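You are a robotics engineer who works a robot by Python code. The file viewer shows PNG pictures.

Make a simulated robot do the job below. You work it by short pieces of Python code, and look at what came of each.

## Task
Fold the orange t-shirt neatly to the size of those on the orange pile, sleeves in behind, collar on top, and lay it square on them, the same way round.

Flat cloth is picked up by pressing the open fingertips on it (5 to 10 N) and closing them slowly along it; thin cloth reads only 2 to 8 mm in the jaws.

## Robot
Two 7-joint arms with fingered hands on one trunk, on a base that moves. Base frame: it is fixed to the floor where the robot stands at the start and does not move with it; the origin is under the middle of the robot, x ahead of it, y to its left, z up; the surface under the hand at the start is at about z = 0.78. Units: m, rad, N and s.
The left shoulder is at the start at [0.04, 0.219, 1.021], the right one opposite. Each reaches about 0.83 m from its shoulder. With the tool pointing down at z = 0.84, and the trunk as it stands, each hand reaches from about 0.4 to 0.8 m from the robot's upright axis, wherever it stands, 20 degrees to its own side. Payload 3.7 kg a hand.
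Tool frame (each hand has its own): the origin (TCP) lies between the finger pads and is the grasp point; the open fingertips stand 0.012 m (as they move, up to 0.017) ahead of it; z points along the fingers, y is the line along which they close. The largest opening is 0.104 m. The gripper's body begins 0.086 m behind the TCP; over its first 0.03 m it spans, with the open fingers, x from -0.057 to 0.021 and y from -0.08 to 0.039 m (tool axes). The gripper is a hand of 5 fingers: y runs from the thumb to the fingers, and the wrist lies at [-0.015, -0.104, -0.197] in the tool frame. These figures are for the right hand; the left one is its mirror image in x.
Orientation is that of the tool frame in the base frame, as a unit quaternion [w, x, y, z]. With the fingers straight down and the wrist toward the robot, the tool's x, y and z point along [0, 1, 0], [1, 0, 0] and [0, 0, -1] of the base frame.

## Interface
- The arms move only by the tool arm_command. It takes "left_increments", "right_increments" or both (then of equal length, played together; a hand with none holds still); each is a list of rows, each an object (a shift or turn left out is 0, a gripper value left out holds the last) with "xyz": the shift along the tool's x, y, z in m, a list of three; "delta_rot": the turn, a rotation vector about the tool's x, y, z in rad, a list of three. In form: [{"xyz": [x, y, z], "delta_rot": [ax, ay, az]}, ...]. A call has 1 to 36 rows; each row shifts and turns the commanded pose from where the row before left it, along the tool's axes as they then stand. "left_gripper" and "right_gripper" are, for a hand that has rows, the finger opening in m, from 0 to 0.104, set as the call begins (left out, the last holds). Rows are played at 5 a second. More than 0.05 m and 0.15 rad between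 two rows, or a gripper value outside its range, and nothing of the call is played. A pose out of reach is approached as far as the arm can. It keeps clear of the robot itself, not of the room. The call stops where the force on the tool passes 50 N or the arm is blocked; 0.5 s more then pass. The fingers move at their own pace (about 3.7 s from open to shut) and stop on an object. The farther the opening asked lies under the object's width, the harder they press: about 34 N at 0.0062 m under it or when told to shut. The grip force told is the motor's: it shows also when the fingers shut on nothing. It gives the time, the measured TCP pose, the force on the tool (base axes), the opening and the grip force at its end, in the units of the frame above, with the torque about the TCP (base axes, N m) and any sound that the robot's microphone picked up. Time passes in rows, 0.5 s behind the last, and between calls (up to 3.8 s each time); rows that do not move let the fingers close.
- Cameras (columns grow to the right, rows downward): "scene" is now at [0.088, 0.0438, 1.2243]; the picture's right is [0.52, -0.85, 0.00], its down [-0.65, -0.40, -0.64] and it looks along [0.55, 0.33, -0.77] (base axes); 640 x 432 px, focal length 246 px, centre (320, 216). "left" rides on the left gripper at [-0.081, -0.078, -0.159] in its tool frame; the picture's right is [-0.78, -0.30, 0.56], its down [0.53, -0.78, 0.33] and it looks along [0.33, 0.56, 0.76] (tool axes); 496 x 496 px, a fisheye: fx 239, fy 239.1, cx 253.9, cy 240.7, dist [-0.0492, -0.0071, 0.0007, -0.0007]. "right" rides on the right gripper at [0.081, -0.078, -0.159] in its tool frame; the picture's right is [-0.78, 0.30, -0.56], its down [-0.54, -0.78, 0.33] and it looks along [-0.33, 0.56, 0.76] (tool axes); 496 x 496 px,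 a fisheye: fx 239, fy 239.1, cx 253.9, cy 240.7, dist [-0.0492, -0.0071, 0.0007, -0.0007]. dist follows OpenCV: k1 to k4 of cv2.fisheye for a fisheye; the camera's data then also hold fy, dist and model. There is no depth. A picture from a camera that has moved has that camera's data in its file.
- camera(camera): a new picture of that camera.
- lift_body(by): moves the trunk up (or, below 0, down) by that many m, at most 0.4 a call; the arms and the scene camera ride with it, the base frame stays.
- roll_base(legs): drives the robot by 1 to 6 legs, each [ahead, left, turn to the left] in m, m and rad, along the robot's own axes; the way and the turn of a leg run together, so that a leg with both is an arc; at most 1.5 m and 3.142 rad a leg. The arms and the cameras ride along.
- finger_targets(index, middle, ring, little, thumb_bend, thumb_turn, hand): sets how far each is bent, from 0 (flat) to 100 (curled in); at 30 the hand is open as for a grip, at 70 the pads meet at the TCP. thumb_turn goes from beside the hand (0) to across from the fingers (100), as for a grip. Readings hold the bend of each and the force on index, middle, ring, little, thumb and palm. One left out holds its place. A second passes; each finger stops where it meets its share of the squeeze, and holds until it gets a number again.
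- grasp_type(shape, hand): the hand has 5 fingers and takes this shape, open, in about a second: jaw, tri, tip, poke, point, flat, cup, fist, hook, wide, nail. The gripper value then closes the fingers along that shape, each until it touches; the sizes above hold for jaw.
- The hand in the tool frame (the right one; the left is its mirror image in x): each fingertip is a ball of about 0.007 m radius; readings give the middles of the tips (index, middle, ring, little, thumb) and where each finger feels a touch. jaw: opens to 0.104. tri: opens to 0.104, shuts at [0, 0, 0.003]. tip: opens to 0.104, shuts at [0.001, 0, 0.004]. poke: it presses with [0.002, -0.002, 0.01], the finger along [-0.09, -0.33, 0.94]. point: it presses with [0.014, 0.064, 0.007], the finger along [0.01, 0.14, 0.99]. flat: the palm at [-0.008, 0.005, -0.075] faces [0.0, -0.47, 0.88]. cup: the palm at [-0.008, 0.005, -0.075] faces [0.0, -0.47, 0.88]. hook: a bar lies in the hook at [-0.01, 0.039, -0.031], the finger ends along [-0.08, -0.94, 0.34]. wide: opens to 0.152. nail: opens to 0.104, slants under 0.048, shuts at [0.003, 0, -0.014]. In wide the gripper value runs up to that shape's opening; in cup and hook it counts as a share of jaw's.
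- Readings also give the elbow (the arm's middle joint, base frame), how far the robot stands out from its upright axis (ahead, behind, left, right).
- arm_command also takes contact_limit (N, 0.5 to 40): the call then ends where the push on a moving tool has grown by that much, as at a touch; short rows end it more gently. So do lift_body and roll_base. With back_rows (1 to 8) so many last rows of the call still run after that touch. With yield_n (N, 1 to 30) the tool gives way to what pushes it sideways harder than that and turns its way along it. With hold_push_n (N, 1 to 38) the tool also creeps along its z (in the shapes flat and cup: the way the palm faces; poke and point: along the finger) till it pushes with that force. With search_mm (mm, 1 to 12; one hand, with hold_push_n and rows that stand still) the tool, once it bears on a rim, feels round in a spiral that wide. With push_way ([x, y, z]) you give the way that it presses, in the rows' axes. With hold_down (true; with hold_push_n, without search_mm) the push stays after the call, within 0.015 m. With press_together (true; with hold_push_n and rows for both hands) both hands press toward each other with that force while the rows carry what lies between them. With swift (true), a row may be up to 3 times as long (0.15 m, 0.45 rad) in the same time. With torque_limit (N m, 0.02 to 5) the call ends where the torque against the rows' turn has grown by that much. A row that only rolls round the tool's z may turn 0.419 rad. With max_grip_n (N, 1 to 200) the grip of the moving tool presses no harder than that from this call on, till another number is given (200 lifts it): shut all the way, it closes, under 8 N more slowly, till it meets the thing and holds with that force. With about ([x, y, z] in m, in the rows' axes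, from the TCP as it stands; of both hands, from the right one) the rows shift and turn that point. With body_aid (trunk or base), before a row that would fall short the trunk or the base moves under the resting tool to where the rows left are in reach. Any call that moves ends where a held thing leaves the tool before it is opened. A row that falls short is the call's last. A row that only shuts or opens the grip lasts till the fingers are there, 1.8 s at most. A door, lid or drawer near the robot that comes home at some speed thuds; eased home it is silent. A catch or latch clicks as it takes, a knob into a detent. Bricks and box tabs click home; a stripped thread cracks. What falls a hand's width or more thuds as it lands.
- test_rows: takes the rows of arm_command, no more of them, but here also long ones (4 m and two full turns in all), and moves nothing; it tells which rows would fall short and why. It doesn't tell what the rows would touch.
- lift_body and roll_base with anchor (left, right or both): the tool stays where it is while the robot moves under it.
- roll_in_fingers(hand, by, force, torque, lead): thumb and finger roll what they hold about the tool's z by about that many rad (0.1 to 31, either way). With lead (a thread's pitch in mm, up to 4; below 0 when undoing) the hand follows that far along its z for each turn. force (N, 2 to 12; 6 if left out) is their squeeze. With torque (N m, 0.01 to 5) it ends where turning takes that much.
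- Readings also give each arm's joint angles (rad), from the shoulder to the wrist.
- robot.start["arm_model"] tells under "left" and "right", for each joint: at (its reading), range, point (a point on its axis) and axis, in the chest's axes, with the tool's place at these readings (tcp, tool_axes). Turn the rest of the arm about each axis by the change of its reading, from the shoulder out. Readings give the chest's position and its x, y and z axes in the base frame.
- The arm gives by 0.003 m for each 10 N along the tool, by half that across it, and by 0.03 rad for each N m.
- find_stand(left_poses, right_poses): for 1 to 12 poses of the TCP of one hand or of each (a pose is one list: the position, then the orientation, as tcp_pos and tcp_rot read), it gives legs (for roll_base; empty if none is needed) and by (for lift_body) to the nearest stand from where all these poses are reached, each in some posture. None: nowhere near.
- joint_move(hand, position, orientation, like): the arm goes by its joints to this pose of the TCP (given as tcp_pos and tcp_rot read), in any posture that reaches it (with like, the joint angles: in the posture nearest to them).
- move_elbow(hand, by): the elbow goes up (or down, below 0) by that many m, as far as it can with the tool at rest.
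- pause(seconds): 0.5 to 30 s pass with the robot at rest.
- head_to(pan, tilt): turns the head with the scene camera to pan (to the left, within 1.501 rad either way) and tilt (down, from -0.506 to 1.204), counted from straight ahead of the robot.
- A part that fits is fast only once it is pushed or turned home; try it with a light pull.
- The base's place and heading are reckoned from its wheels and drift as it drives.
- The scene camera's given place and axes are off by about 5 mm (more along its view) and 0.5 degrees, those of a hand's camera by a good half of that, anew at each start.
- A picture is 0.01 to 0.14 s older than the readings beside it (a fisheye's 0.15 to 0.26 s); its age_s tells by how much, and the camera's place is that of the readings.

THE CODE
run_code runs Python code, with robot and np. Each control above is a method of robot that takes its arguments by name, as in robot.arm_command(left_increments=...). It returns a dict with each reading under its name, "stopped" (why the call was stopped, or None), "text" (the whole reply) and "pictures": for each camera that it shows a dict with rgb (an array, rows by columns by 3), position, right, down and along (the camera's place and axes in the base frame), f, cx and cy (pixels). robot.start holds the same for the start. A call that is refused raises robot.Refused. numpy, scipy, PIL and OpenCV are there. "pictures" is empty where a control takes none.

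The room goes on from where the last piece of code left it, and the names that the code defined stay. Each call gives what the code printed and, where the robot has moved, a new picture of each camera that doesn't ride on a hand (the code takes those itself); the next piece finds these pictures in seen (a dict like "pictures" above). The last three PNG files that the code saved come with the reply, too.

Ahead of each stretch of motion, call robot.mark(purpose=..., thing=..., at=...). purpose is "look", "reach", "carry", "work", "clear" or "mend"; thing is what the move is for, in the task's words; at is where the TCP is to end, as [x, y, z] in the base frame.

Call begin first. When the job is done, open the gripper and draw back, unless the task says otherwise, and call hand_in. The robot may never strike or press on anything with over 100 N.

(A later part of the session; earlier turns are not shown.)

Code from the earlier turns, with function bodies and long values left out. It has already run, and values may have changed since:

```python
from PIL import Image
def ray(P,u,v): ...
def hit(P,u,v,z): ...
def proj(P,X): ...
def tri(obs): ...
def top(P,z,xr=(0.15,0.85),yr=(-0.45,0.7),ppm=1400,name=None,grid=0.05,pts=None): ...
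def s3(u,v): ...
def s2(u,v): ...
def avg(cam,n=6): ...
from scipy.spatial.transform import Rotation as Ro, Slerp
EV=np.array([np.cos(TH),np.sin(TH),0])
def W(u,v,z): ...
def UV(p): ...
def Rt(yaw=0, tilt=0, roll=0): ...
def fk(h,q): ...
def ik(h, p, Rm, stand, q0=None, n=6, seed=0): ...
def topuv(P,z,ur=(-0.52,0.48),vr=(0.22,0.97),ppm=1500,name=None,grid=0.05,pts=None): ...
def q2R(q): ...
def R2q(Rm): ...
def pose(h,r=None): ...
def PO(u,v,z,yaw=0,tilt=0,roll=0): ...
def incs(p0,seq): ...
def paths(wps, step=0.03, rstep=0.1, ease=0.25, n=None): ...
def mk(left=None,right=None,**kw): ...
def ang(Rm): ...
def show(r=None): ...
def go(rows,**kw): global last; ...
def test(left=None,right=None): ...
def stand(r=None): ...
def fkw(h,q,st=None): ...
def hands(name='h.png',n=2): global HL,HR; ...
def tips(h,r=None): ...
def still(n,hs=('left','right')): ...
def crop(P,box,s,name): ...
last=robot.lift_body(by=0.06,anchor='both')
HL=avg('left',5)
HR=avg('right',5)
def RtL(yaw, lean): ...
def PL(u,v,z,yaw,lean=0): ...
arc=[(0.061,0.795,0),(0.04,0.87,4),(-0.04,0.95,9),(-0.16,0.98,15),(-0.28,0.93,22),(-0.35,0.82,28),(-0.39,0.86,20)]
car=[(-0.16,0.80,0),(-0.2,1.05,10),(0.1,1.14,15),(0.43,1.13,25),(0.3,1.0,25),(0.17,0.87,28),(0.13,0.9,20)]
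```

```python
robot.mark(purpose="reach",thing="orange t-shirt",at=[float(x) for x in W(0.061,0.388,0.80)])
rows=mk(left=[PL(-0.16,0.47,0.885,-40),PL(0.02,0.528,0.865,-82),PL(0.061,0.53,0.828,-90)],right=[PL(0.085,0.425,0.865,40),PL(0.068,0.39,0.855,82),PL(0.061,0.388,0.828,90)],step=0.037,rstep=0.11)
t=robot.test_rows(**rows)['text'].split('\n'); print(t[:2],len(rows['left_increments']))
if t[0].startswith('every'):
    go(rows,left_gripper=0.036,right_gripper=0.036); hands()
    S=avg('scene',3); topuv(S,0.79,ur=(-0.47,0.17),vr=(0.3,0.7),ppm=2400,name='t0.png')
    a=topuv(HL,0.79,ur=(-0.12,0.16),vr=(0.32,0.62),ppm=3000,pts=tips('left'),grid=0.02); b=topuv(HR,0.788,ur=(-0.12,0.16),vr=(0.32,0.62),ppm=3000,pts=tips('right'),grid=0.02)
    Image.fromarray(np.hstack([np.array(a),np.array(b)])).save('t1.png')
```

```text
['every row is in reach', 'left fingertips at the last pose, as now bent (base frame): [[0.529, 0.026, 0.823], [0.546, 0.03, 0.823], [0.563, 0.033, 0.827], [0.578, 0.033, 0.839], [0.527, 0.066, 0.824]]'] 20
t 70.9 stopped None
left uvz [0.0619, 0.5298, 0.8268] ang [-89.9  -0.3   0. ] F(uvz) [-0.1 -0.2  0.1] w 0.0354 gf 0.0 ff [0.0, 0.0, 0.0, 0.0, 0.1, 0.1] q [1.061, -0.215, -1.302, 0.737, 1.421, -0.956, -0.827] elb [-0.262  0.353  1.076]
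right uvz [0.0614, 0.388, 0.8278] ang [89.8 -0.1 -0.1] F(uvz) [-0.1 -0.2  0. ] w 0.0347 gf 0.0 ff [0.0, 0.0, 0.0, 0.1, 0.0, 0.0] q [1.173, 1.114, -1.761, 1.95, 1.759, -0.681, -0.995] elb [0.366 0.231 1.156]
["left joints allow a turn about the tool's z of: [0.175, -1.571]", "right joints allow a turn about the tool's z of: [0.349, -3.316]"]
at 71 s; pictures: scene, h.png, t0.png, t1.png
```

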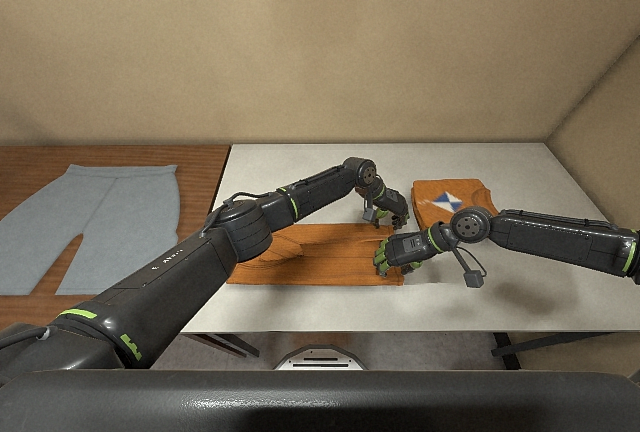

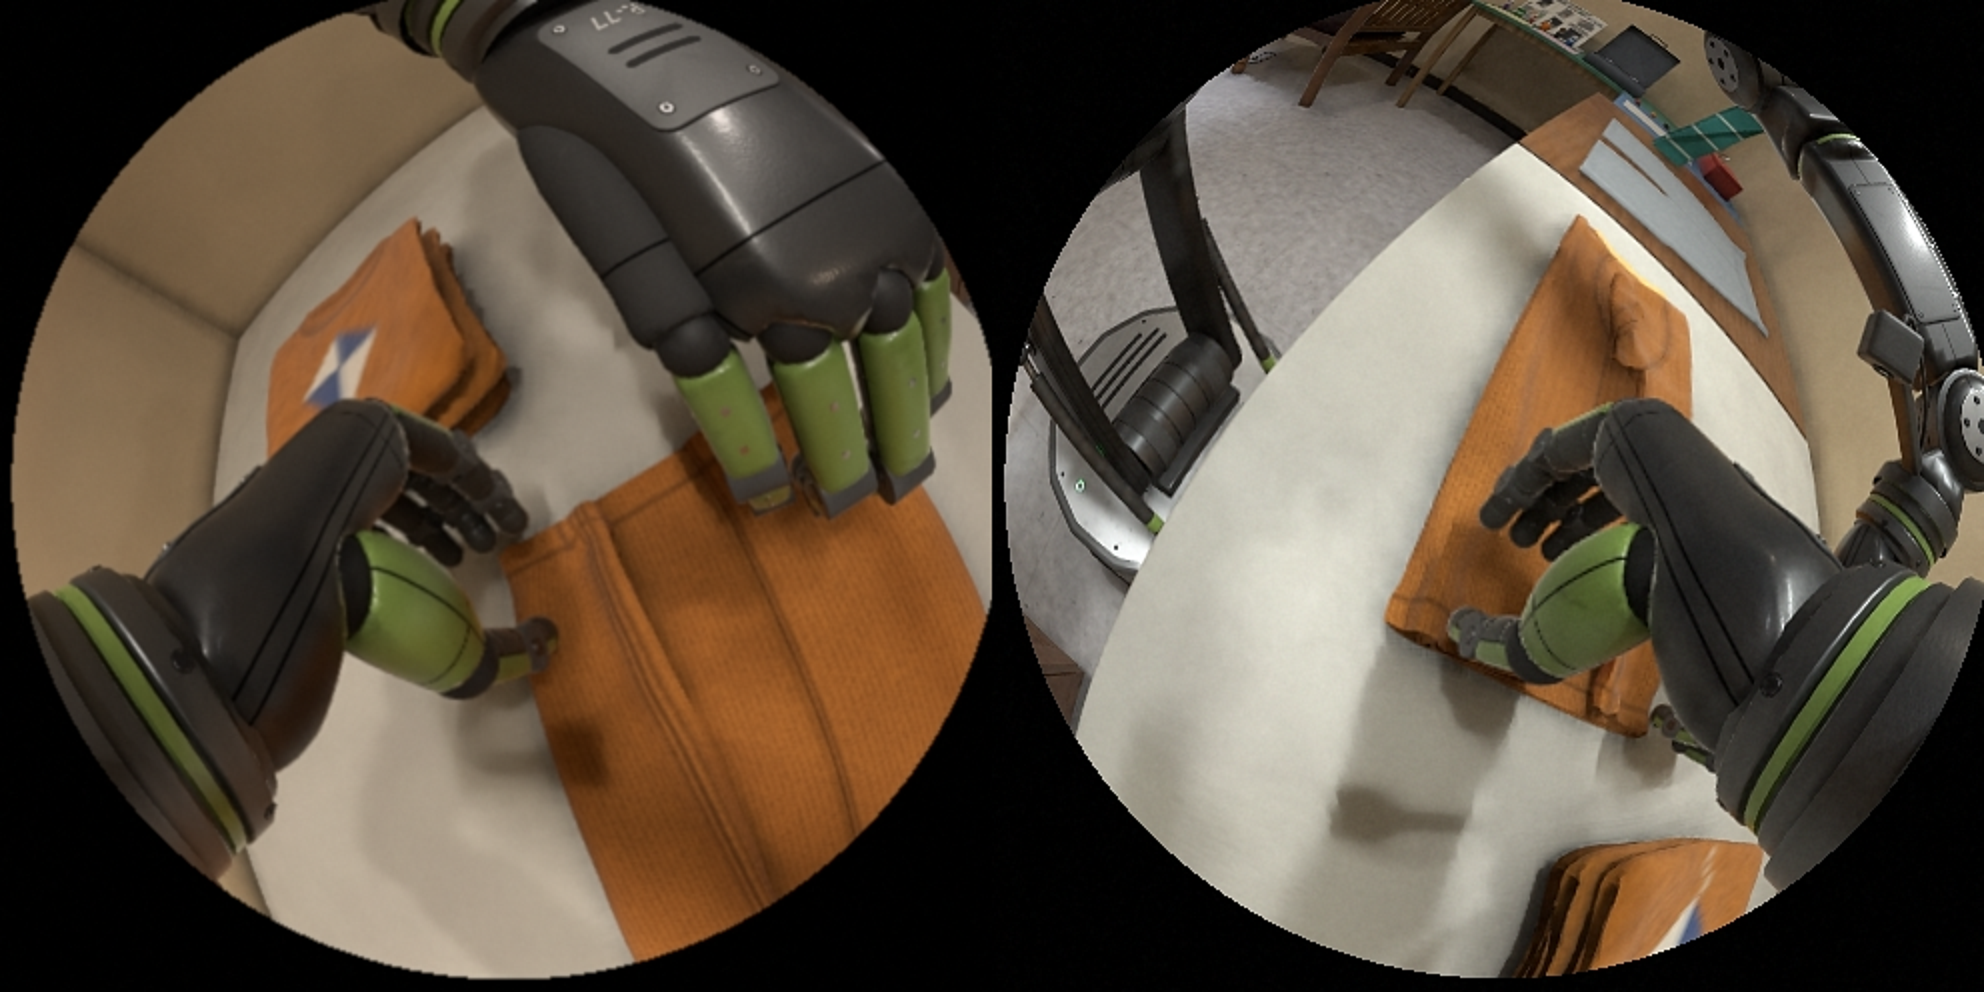

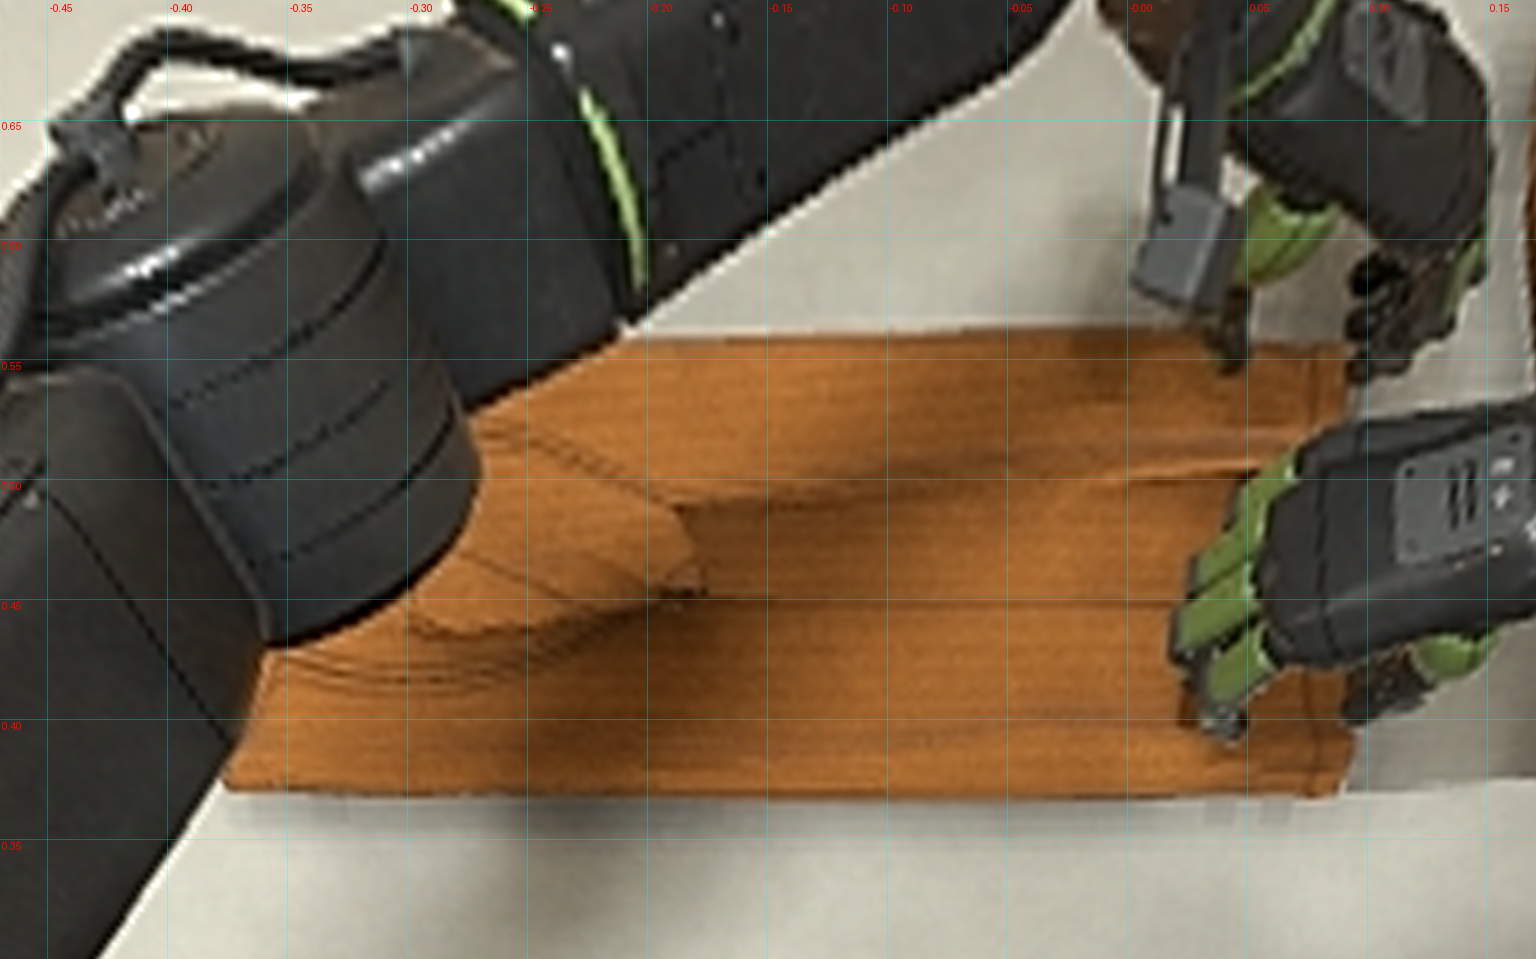

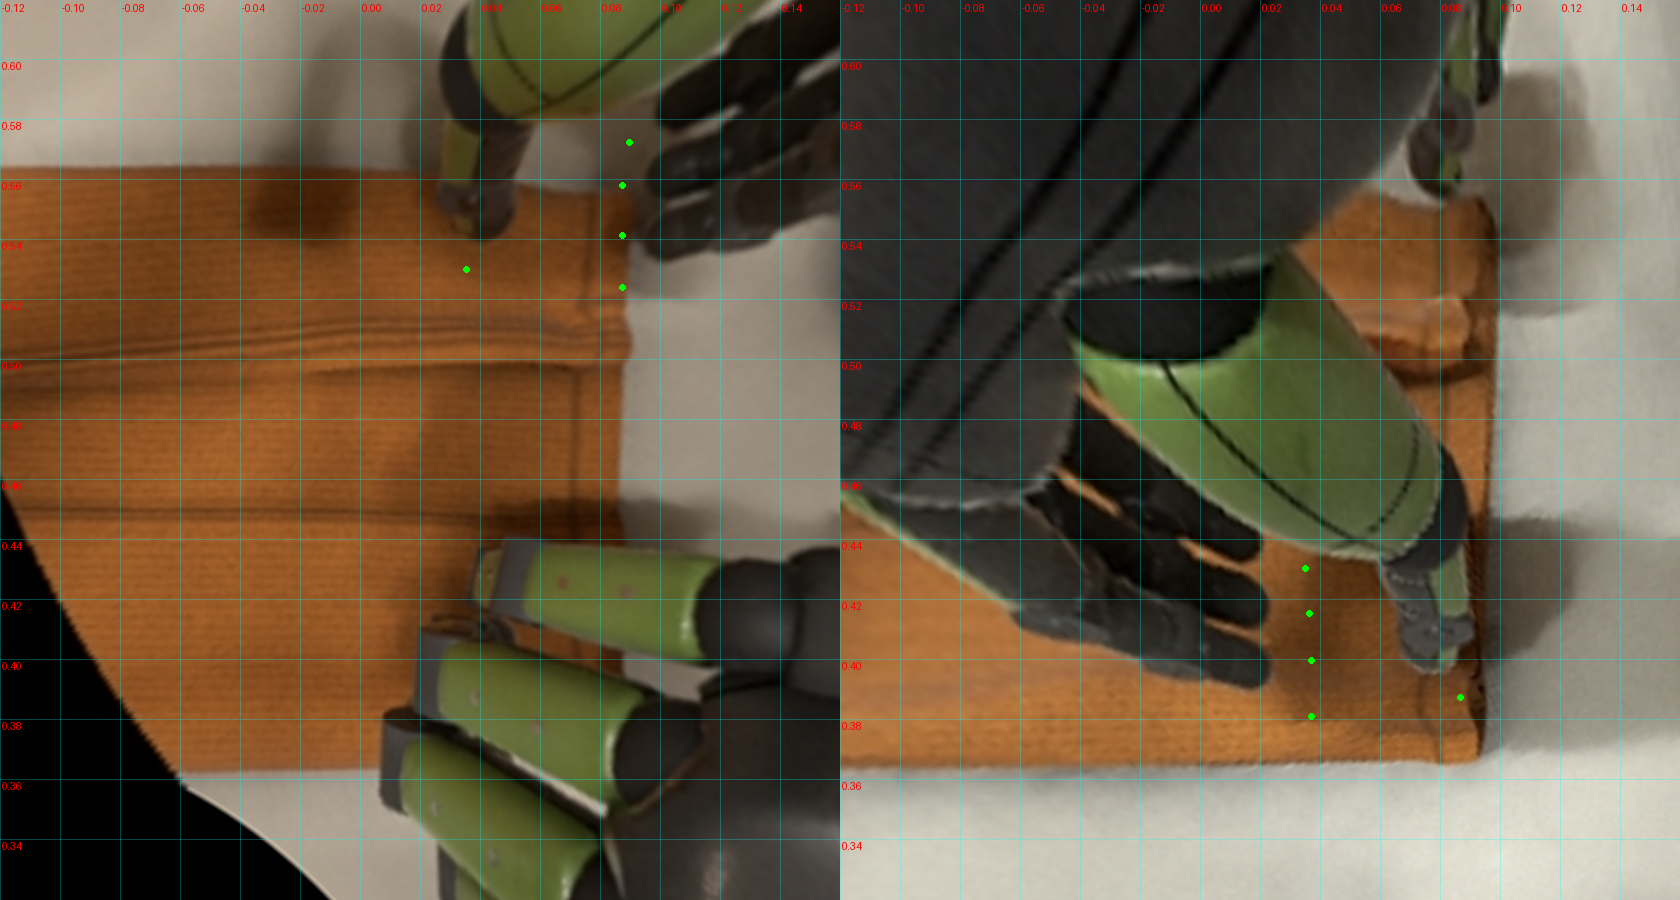

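```python
go(mk(left=[PL(0.058,0.531,0.805,-90)],right=[PL(0.060,0.389,0.804,90)],n=3))
go(still(5),hold_push_n=7)
robot.mark(purpose="work",thing="orange t-shirt",at=[float(x) for x in W(0.06,0.389,0.796)])
go(still(8),hold_push_n=7,left_gripper=0.0,right_gripper=0.0)
hands()
S=avg('scene',3); topuv(S,0.79,ur=(-0.47,0.17),vr=(0.3,0.7),ppm=2400,name='t0.png')
a=topuv(HL,0.79,ur=(-0.12,0.16),vr=(0.32,0.62),ppm=3000,pts=tips('left'),grid=0.02); b=topuv(HR,0.788,ur=(-0.12,0.16),vr=(0.32,0.62),ppm=3000,pts=tips('right'),grid=0.02)
Image.fromarray(np.hstack([np.array(a),np.array(b)])).save('t1.png')
```

```text
t 72.1 stopped None
left uvz [0.0579, 0.5307, 0.805] ang [-90.    0.1  -0. ] F(uvz) [-0.1 -0.1 -0.2] w 0.0354 gf 0.1 ff [0.0, 0.0, 0.1, 0.0, 0.1, 0.0] q [1.059, -0.225, -1.381, 0.656, 1.536, -0.892, -0.913] elb [-0.259  0.351  1.076]
right uvz [0.0603, 0.3886, 0.8044] ang [90.3  0.5 -0. ] F(uvz) [-0.1 -0.3  0.3] w 0.0347 gf 0.1 ff [0.0, 0.0, 0.1, 0.0, 0.0, 0.1] q [1.119, 1.077, -1.765, 1.883, 1.785, -0.644, -1.068] elb [0.36  0.236 1.145]
["left joints allow a turn about the tool's z of: [0.175, -1.571]", "right joints allow a turn about the tool's z of: [0.349, -3.316]"]
t 73.5 stopped None
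left uvz [0.0584, 0.5314, 0.7982] ang [-90.    0.2  -0. ] F(uvz) [-0.6 -1.   7.3] w 0.036 gf 0.0 ff [0.1, 0.0, 0.0, 0.1, 0.0, 0.0] q [1.049, -0.251, -1.367, 0.599, 1.545, -0.888, -0.96] elb [-0.251  0.348  1.074]
right uvz [0.0599, 0.3889, 0.7954] ang [90.3  0.3 -0.1] F(uvz) [0.4 0.  5.2] w 0.0354 gf 0.1 ff [0.0, 0.0, 0.0, 0.0, 0.1, 0.1] q [1.098, 1.061, -1.763, 1.859, 1.785, -0.632, -1.086] elb [0.357 0.238 1.14 ]
["left joints allow a turn about the tool's z of: [0.0, -1.571]", "right joints allow a turn about the tool's z of: [0.349, -3.316]"]
t 77.1 stopped None
left uvz [0.0587, 0.5319, 0.7998] ang [-89.9   0.4   0.1] F(uvz) [-0.7  0.4  6.9] w 0.0 gf 33.7 ff [0.0, 0.0, 0.1, 0.0, 0.0, 0.0] q [1.051, -0.246, -1.367, 0.609, 1.541, -0.887, -0.953] elb [-0.252  0.348  1.074]
right uvz [0.0591, 0.3895, 0.7961] ang [90.3  0.5 -0. ] F(uvz) [ 0.1 -0.3  8.3] w 0.0 gf 33.9 ff [0.1, 0.1, 0.0, 0.0, 0.1, 0.0] q [1.094, 1.061, -1.758, 1.857, 1.791, -0.634, -1.091] elb [0.357 0.238 1.14 ]
["left joints allow a turn about the tool's z of: [0.0, -1.571]", "right joints allow a turn about the tool's z of: [0.349, -3.316]"]
at 79 s; pictures: scene, h.png, t0.png, t1.png
```

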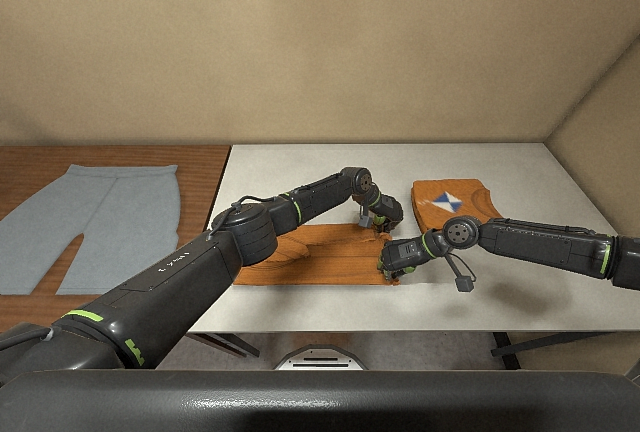

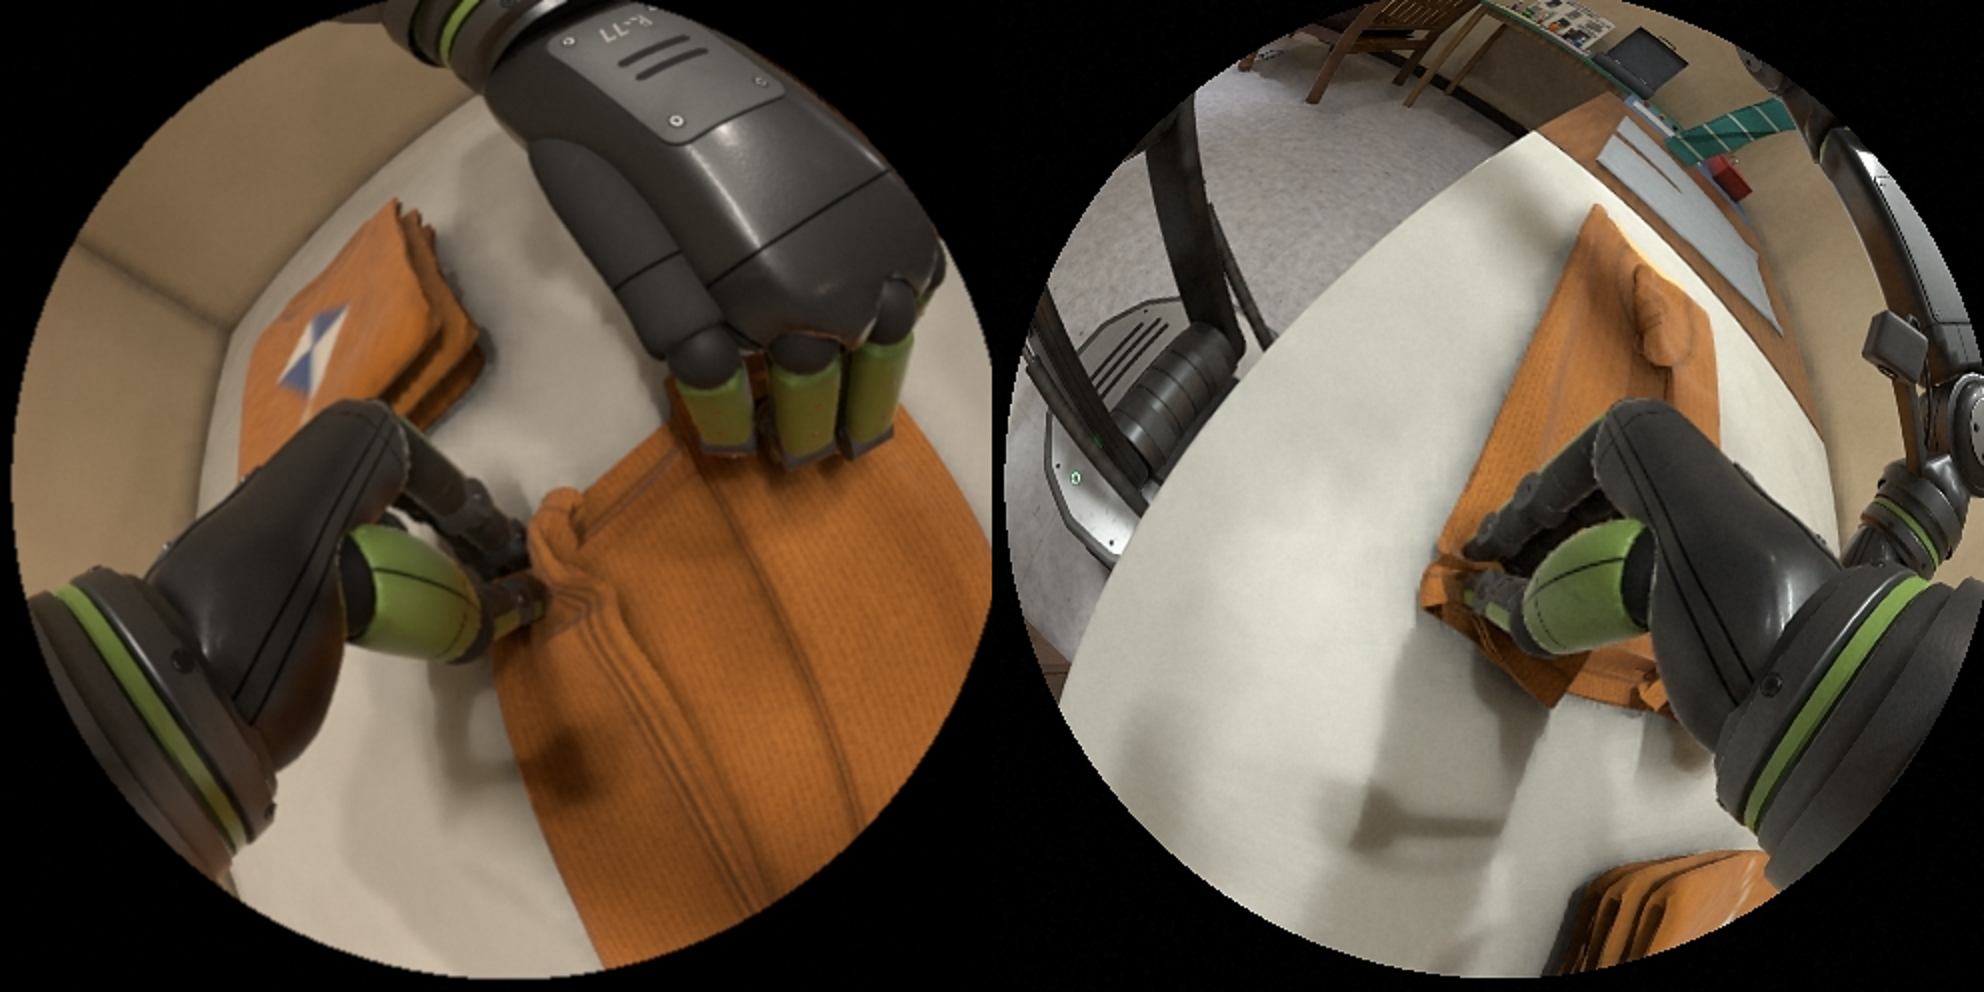

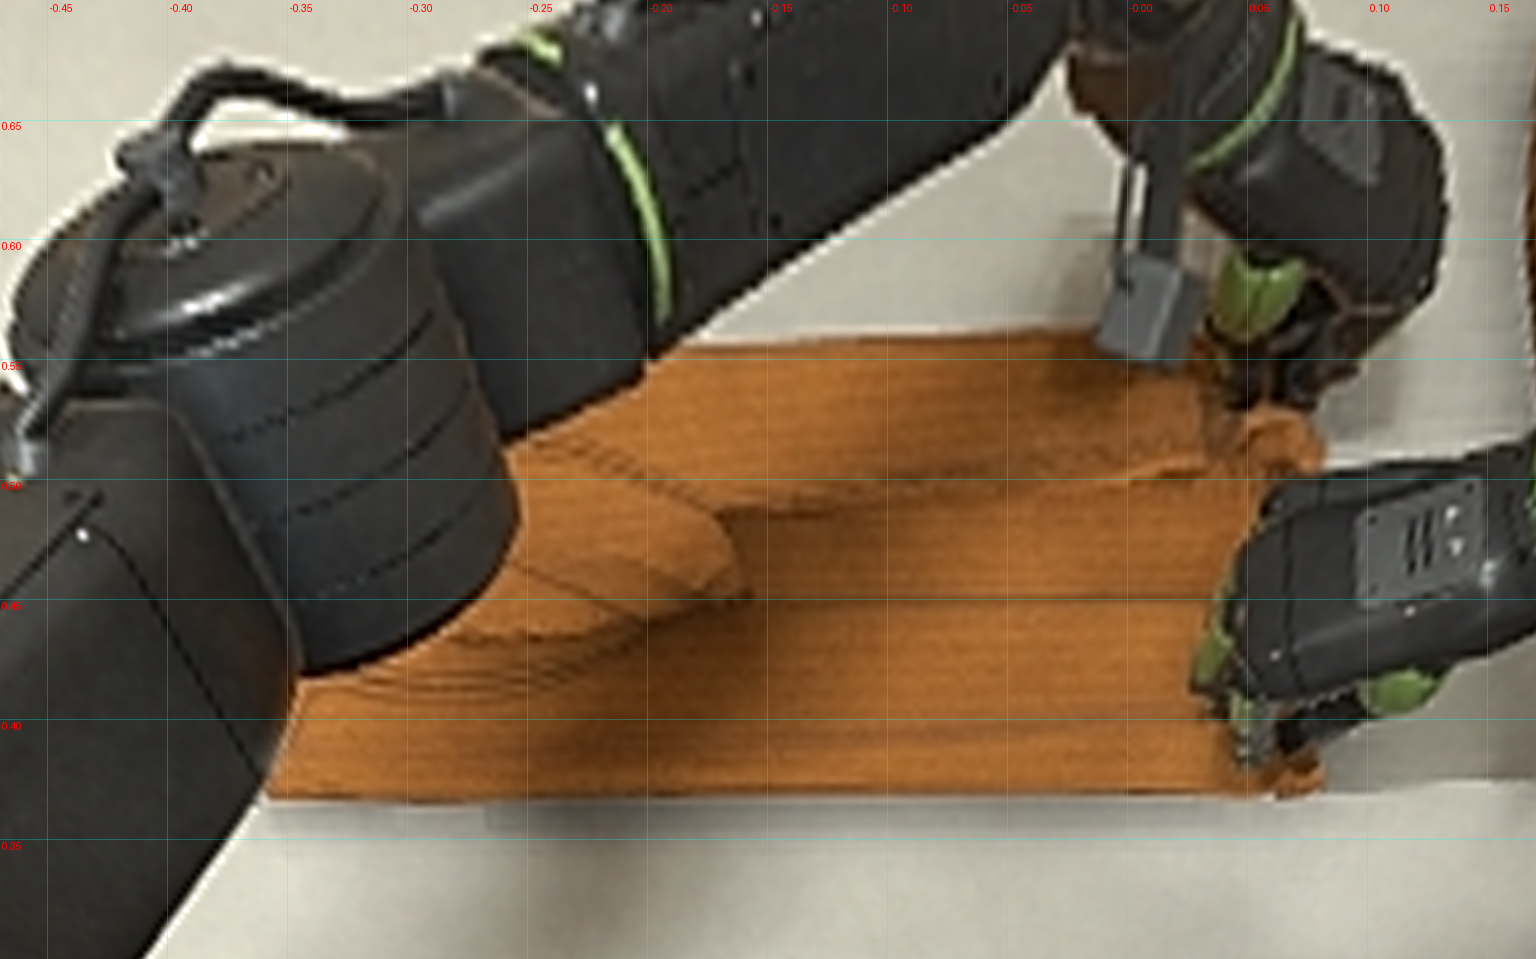

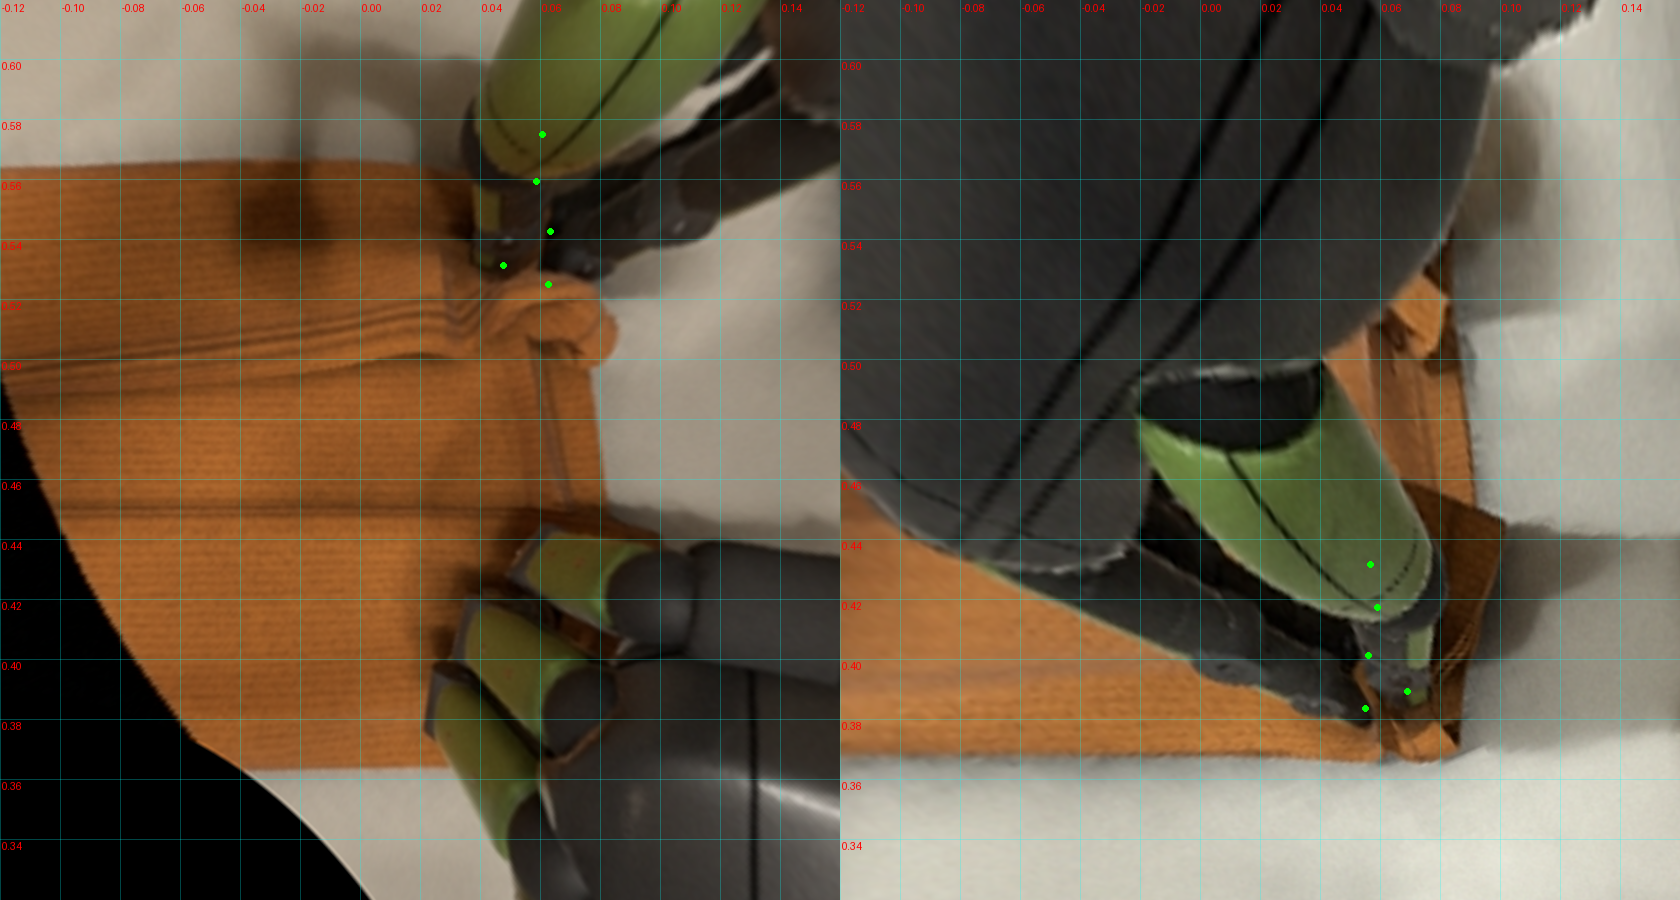

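```python
robot.mark(purpose="work",thing="orange t-shirt",at=[float(x) for x in W(-0.31,0.386,0.83)])
A=[(0.05,0.84,1),(0.01,0.905,5),(-0.06,0.955,10)]
rows=mk(left=[PL(u,0.531,z,-90,l) for u,z,l in A],right=[PL(u,0.388,z,90,l*0.55) for u,z,l in A],step=0.025)
t=robot.test_rows(**rows)['text'].split('\n'); print(t[:1],len(rows['left_increments']))
if t[0].startswith('every'):
    go(rows); hands()
    S=avg('scene',3); crop(S,(190,130,500,340),5,'t0.png')
```

```text
['every row is in reach'] 12
t 82.1 stopped None
left uvz [-0.0611, 0.5308, 0.9514] ang [-90.6   9.9   0.1] F(uvz) [ 0.4 -0.2 -0.1] w 0.0 gf 34.0 ff [0.0, 0.0, 0.0, 0.0, 0.1, 0.0] q [1.176, 0.326, -1.262, 1.4, 1.67, -1.002, -0.717] elb [-0.433  0.367  1.109]
right uvz [-0.0604, 0.3881, 0.9521] ang [90.  -5.4  0.1] F(uvz) [ 0.1 -0.1 -0.5] w 0.0 gf 34.1 ff [0.0, 0.1, 0.1, 0.0, 0.0, 0.1] q [1.459, 0.803, -1.663, 2.145, 1.546, -0.932, -0.264] elb [0.304 0.319 1.193]
["left joints allow a turn about the tool's z of: [1.396, -1.92]", "right joints allow a turn about the tool's z of: [2.618, -3.142]"]
at 82 s; pictures: scene, h.png, t0.png
```

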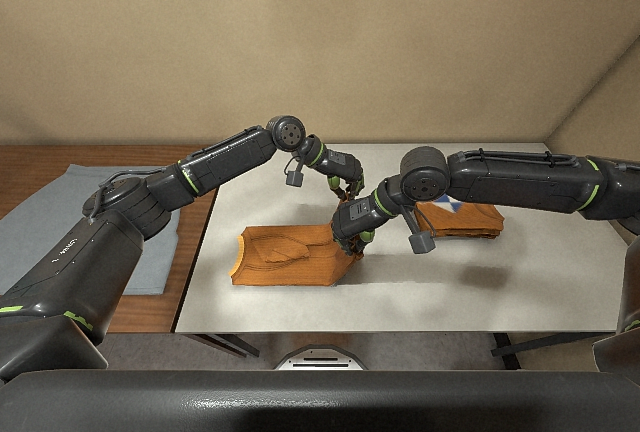

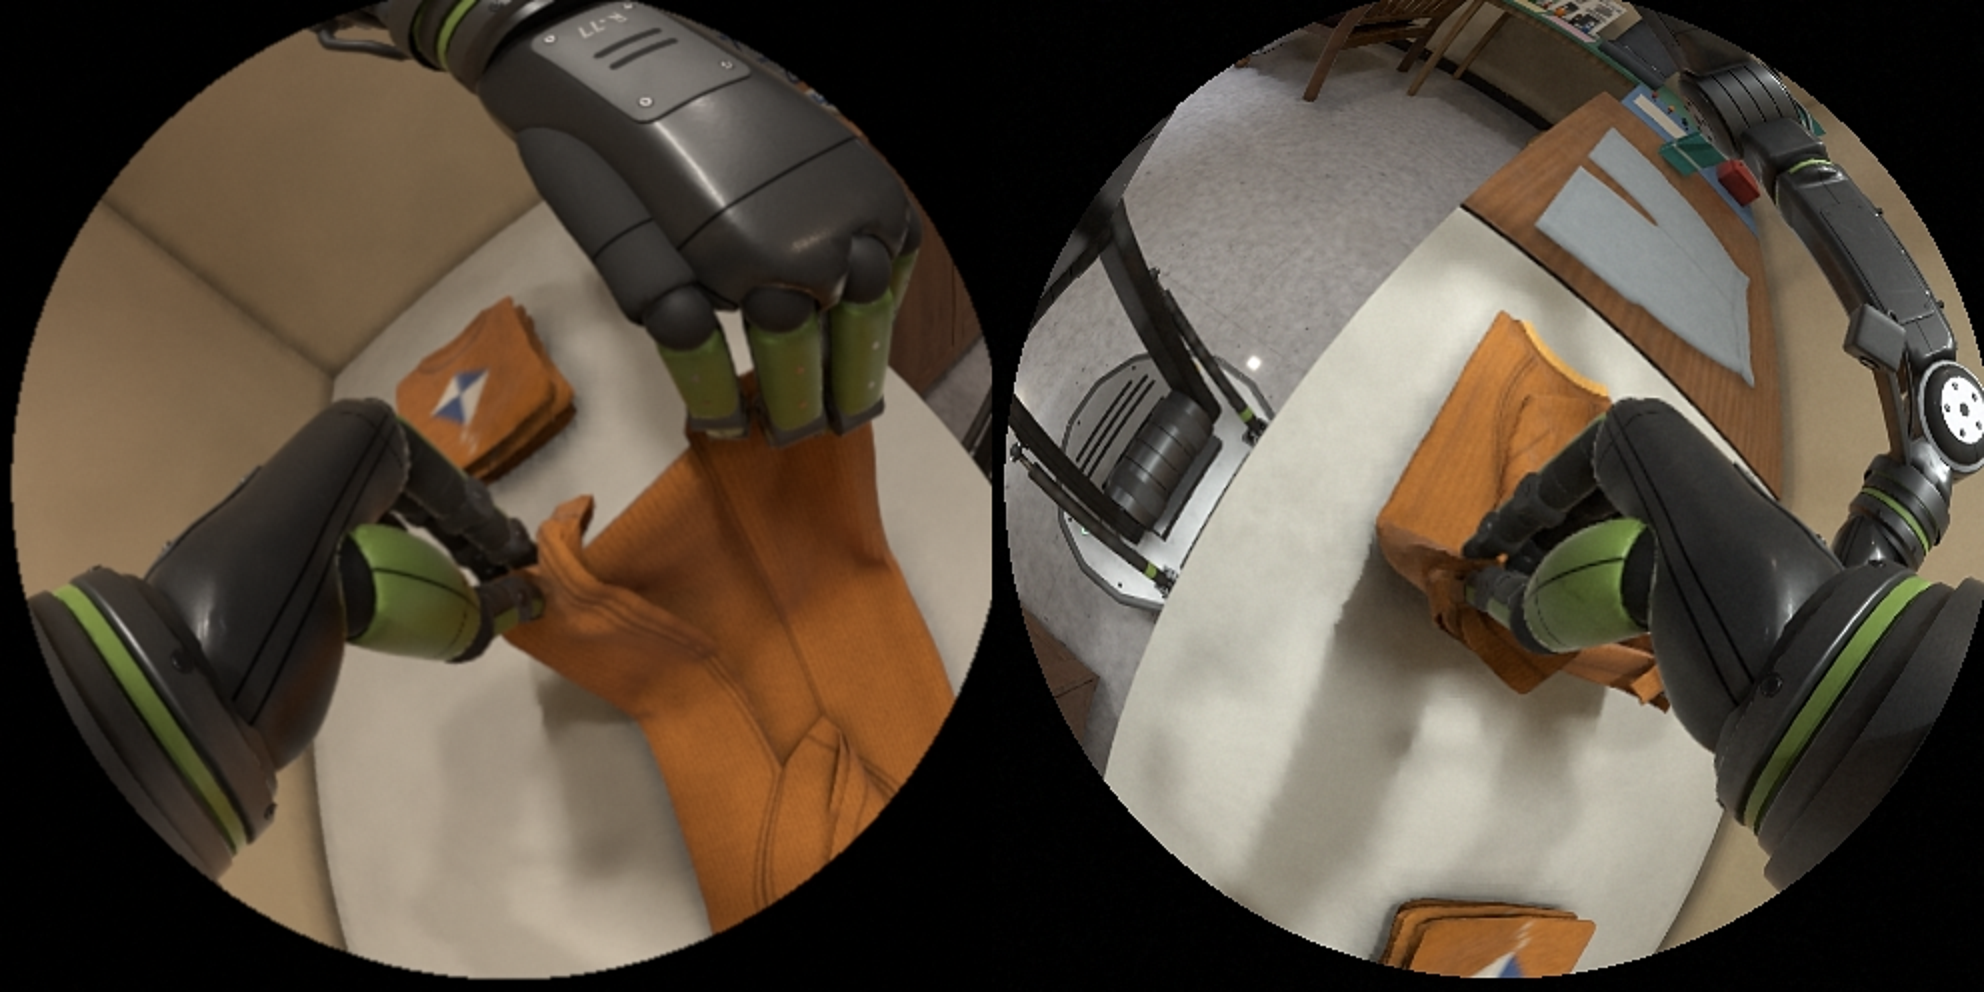

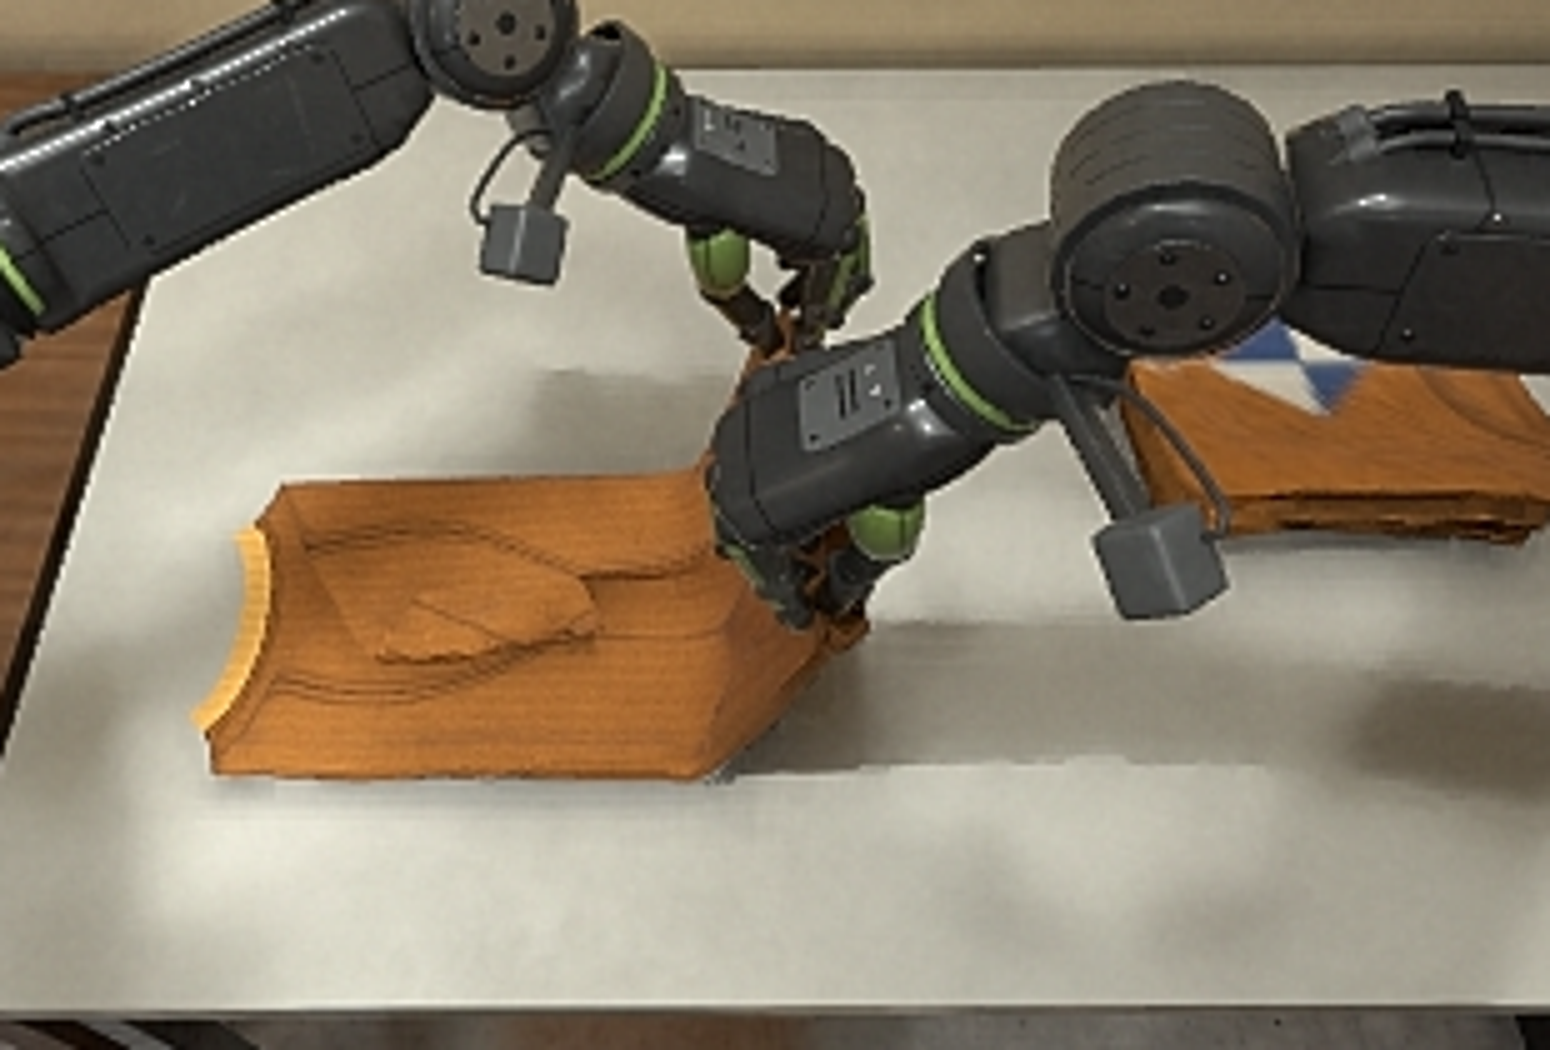

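```python
topuv(S,0.787,ur=(-0.47,0.17),vr=(0.3,0.7),ppm=2400,name='t1.png')
A=[(-0.145,0.968,15),(-0.23,0.937,21),(-0.285,0.88,26),(-0.303,0.838,28)]
dv=[-0.001,-0.002,-0.003,-0.004]
rows=mk(left=[PL(u,0.531+d,z,-90,l) for (u,z,l),d in zip(A,dv)],right=[PL(u,0.388+d,z,90,l*0.55) for (u,z,l),d in zip(A,dv)],step=0.025)
t=robot.test_rows(**rows)['text'].split('\n'); print(t[:1],len(rows['left_increments']))
if t[0].startswith('every'):
    go(rows); hands()
    S=avg('scene',3); topuv(S,0.795,ur=(-0.47,0.17),vr=(0.3,0.7),ppm=2400,name='t0.png')
```

```text
['every row is in reach'] 17
t 86.9 stopped None
left uvz [-0.3022, 0.5257, 0.8386] ang [-89.8  28.   -0.3] F(uvz) [ 0.3  0.3 -0.1] w 0.0 gf 34.3 ff [0.0, 0.0, 0.0, 0.1, 0.0, 0.0] q [0.747, 0.705, -0.939, 1.103, 2.204, -1.237, -1.682] elb [-0.542  0.261  1.045]
right uvz [-0.3018, 0.3847, 0.8357] ang [ 89.9 -15.6  -0.1] F(uvz) [-0.1 -0.2 -0.1] w 0.0 gf 34.3 ff [0.0, 0.1, 0.0, 0.1, 0.0, 0.0] q [1.126, -0.099, -1.621, 1.4, 1.147, -1.119, -0.038] elb [0.038 0.368 1.086]
["left joints allow a turn about the tool's z of: [1.571, -0.873]", "right joints allow a turn about the tool's z of: [1.396, -0.873]"]
at 88 s; pictures: scene, t1.png, h.png, t0.png
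```

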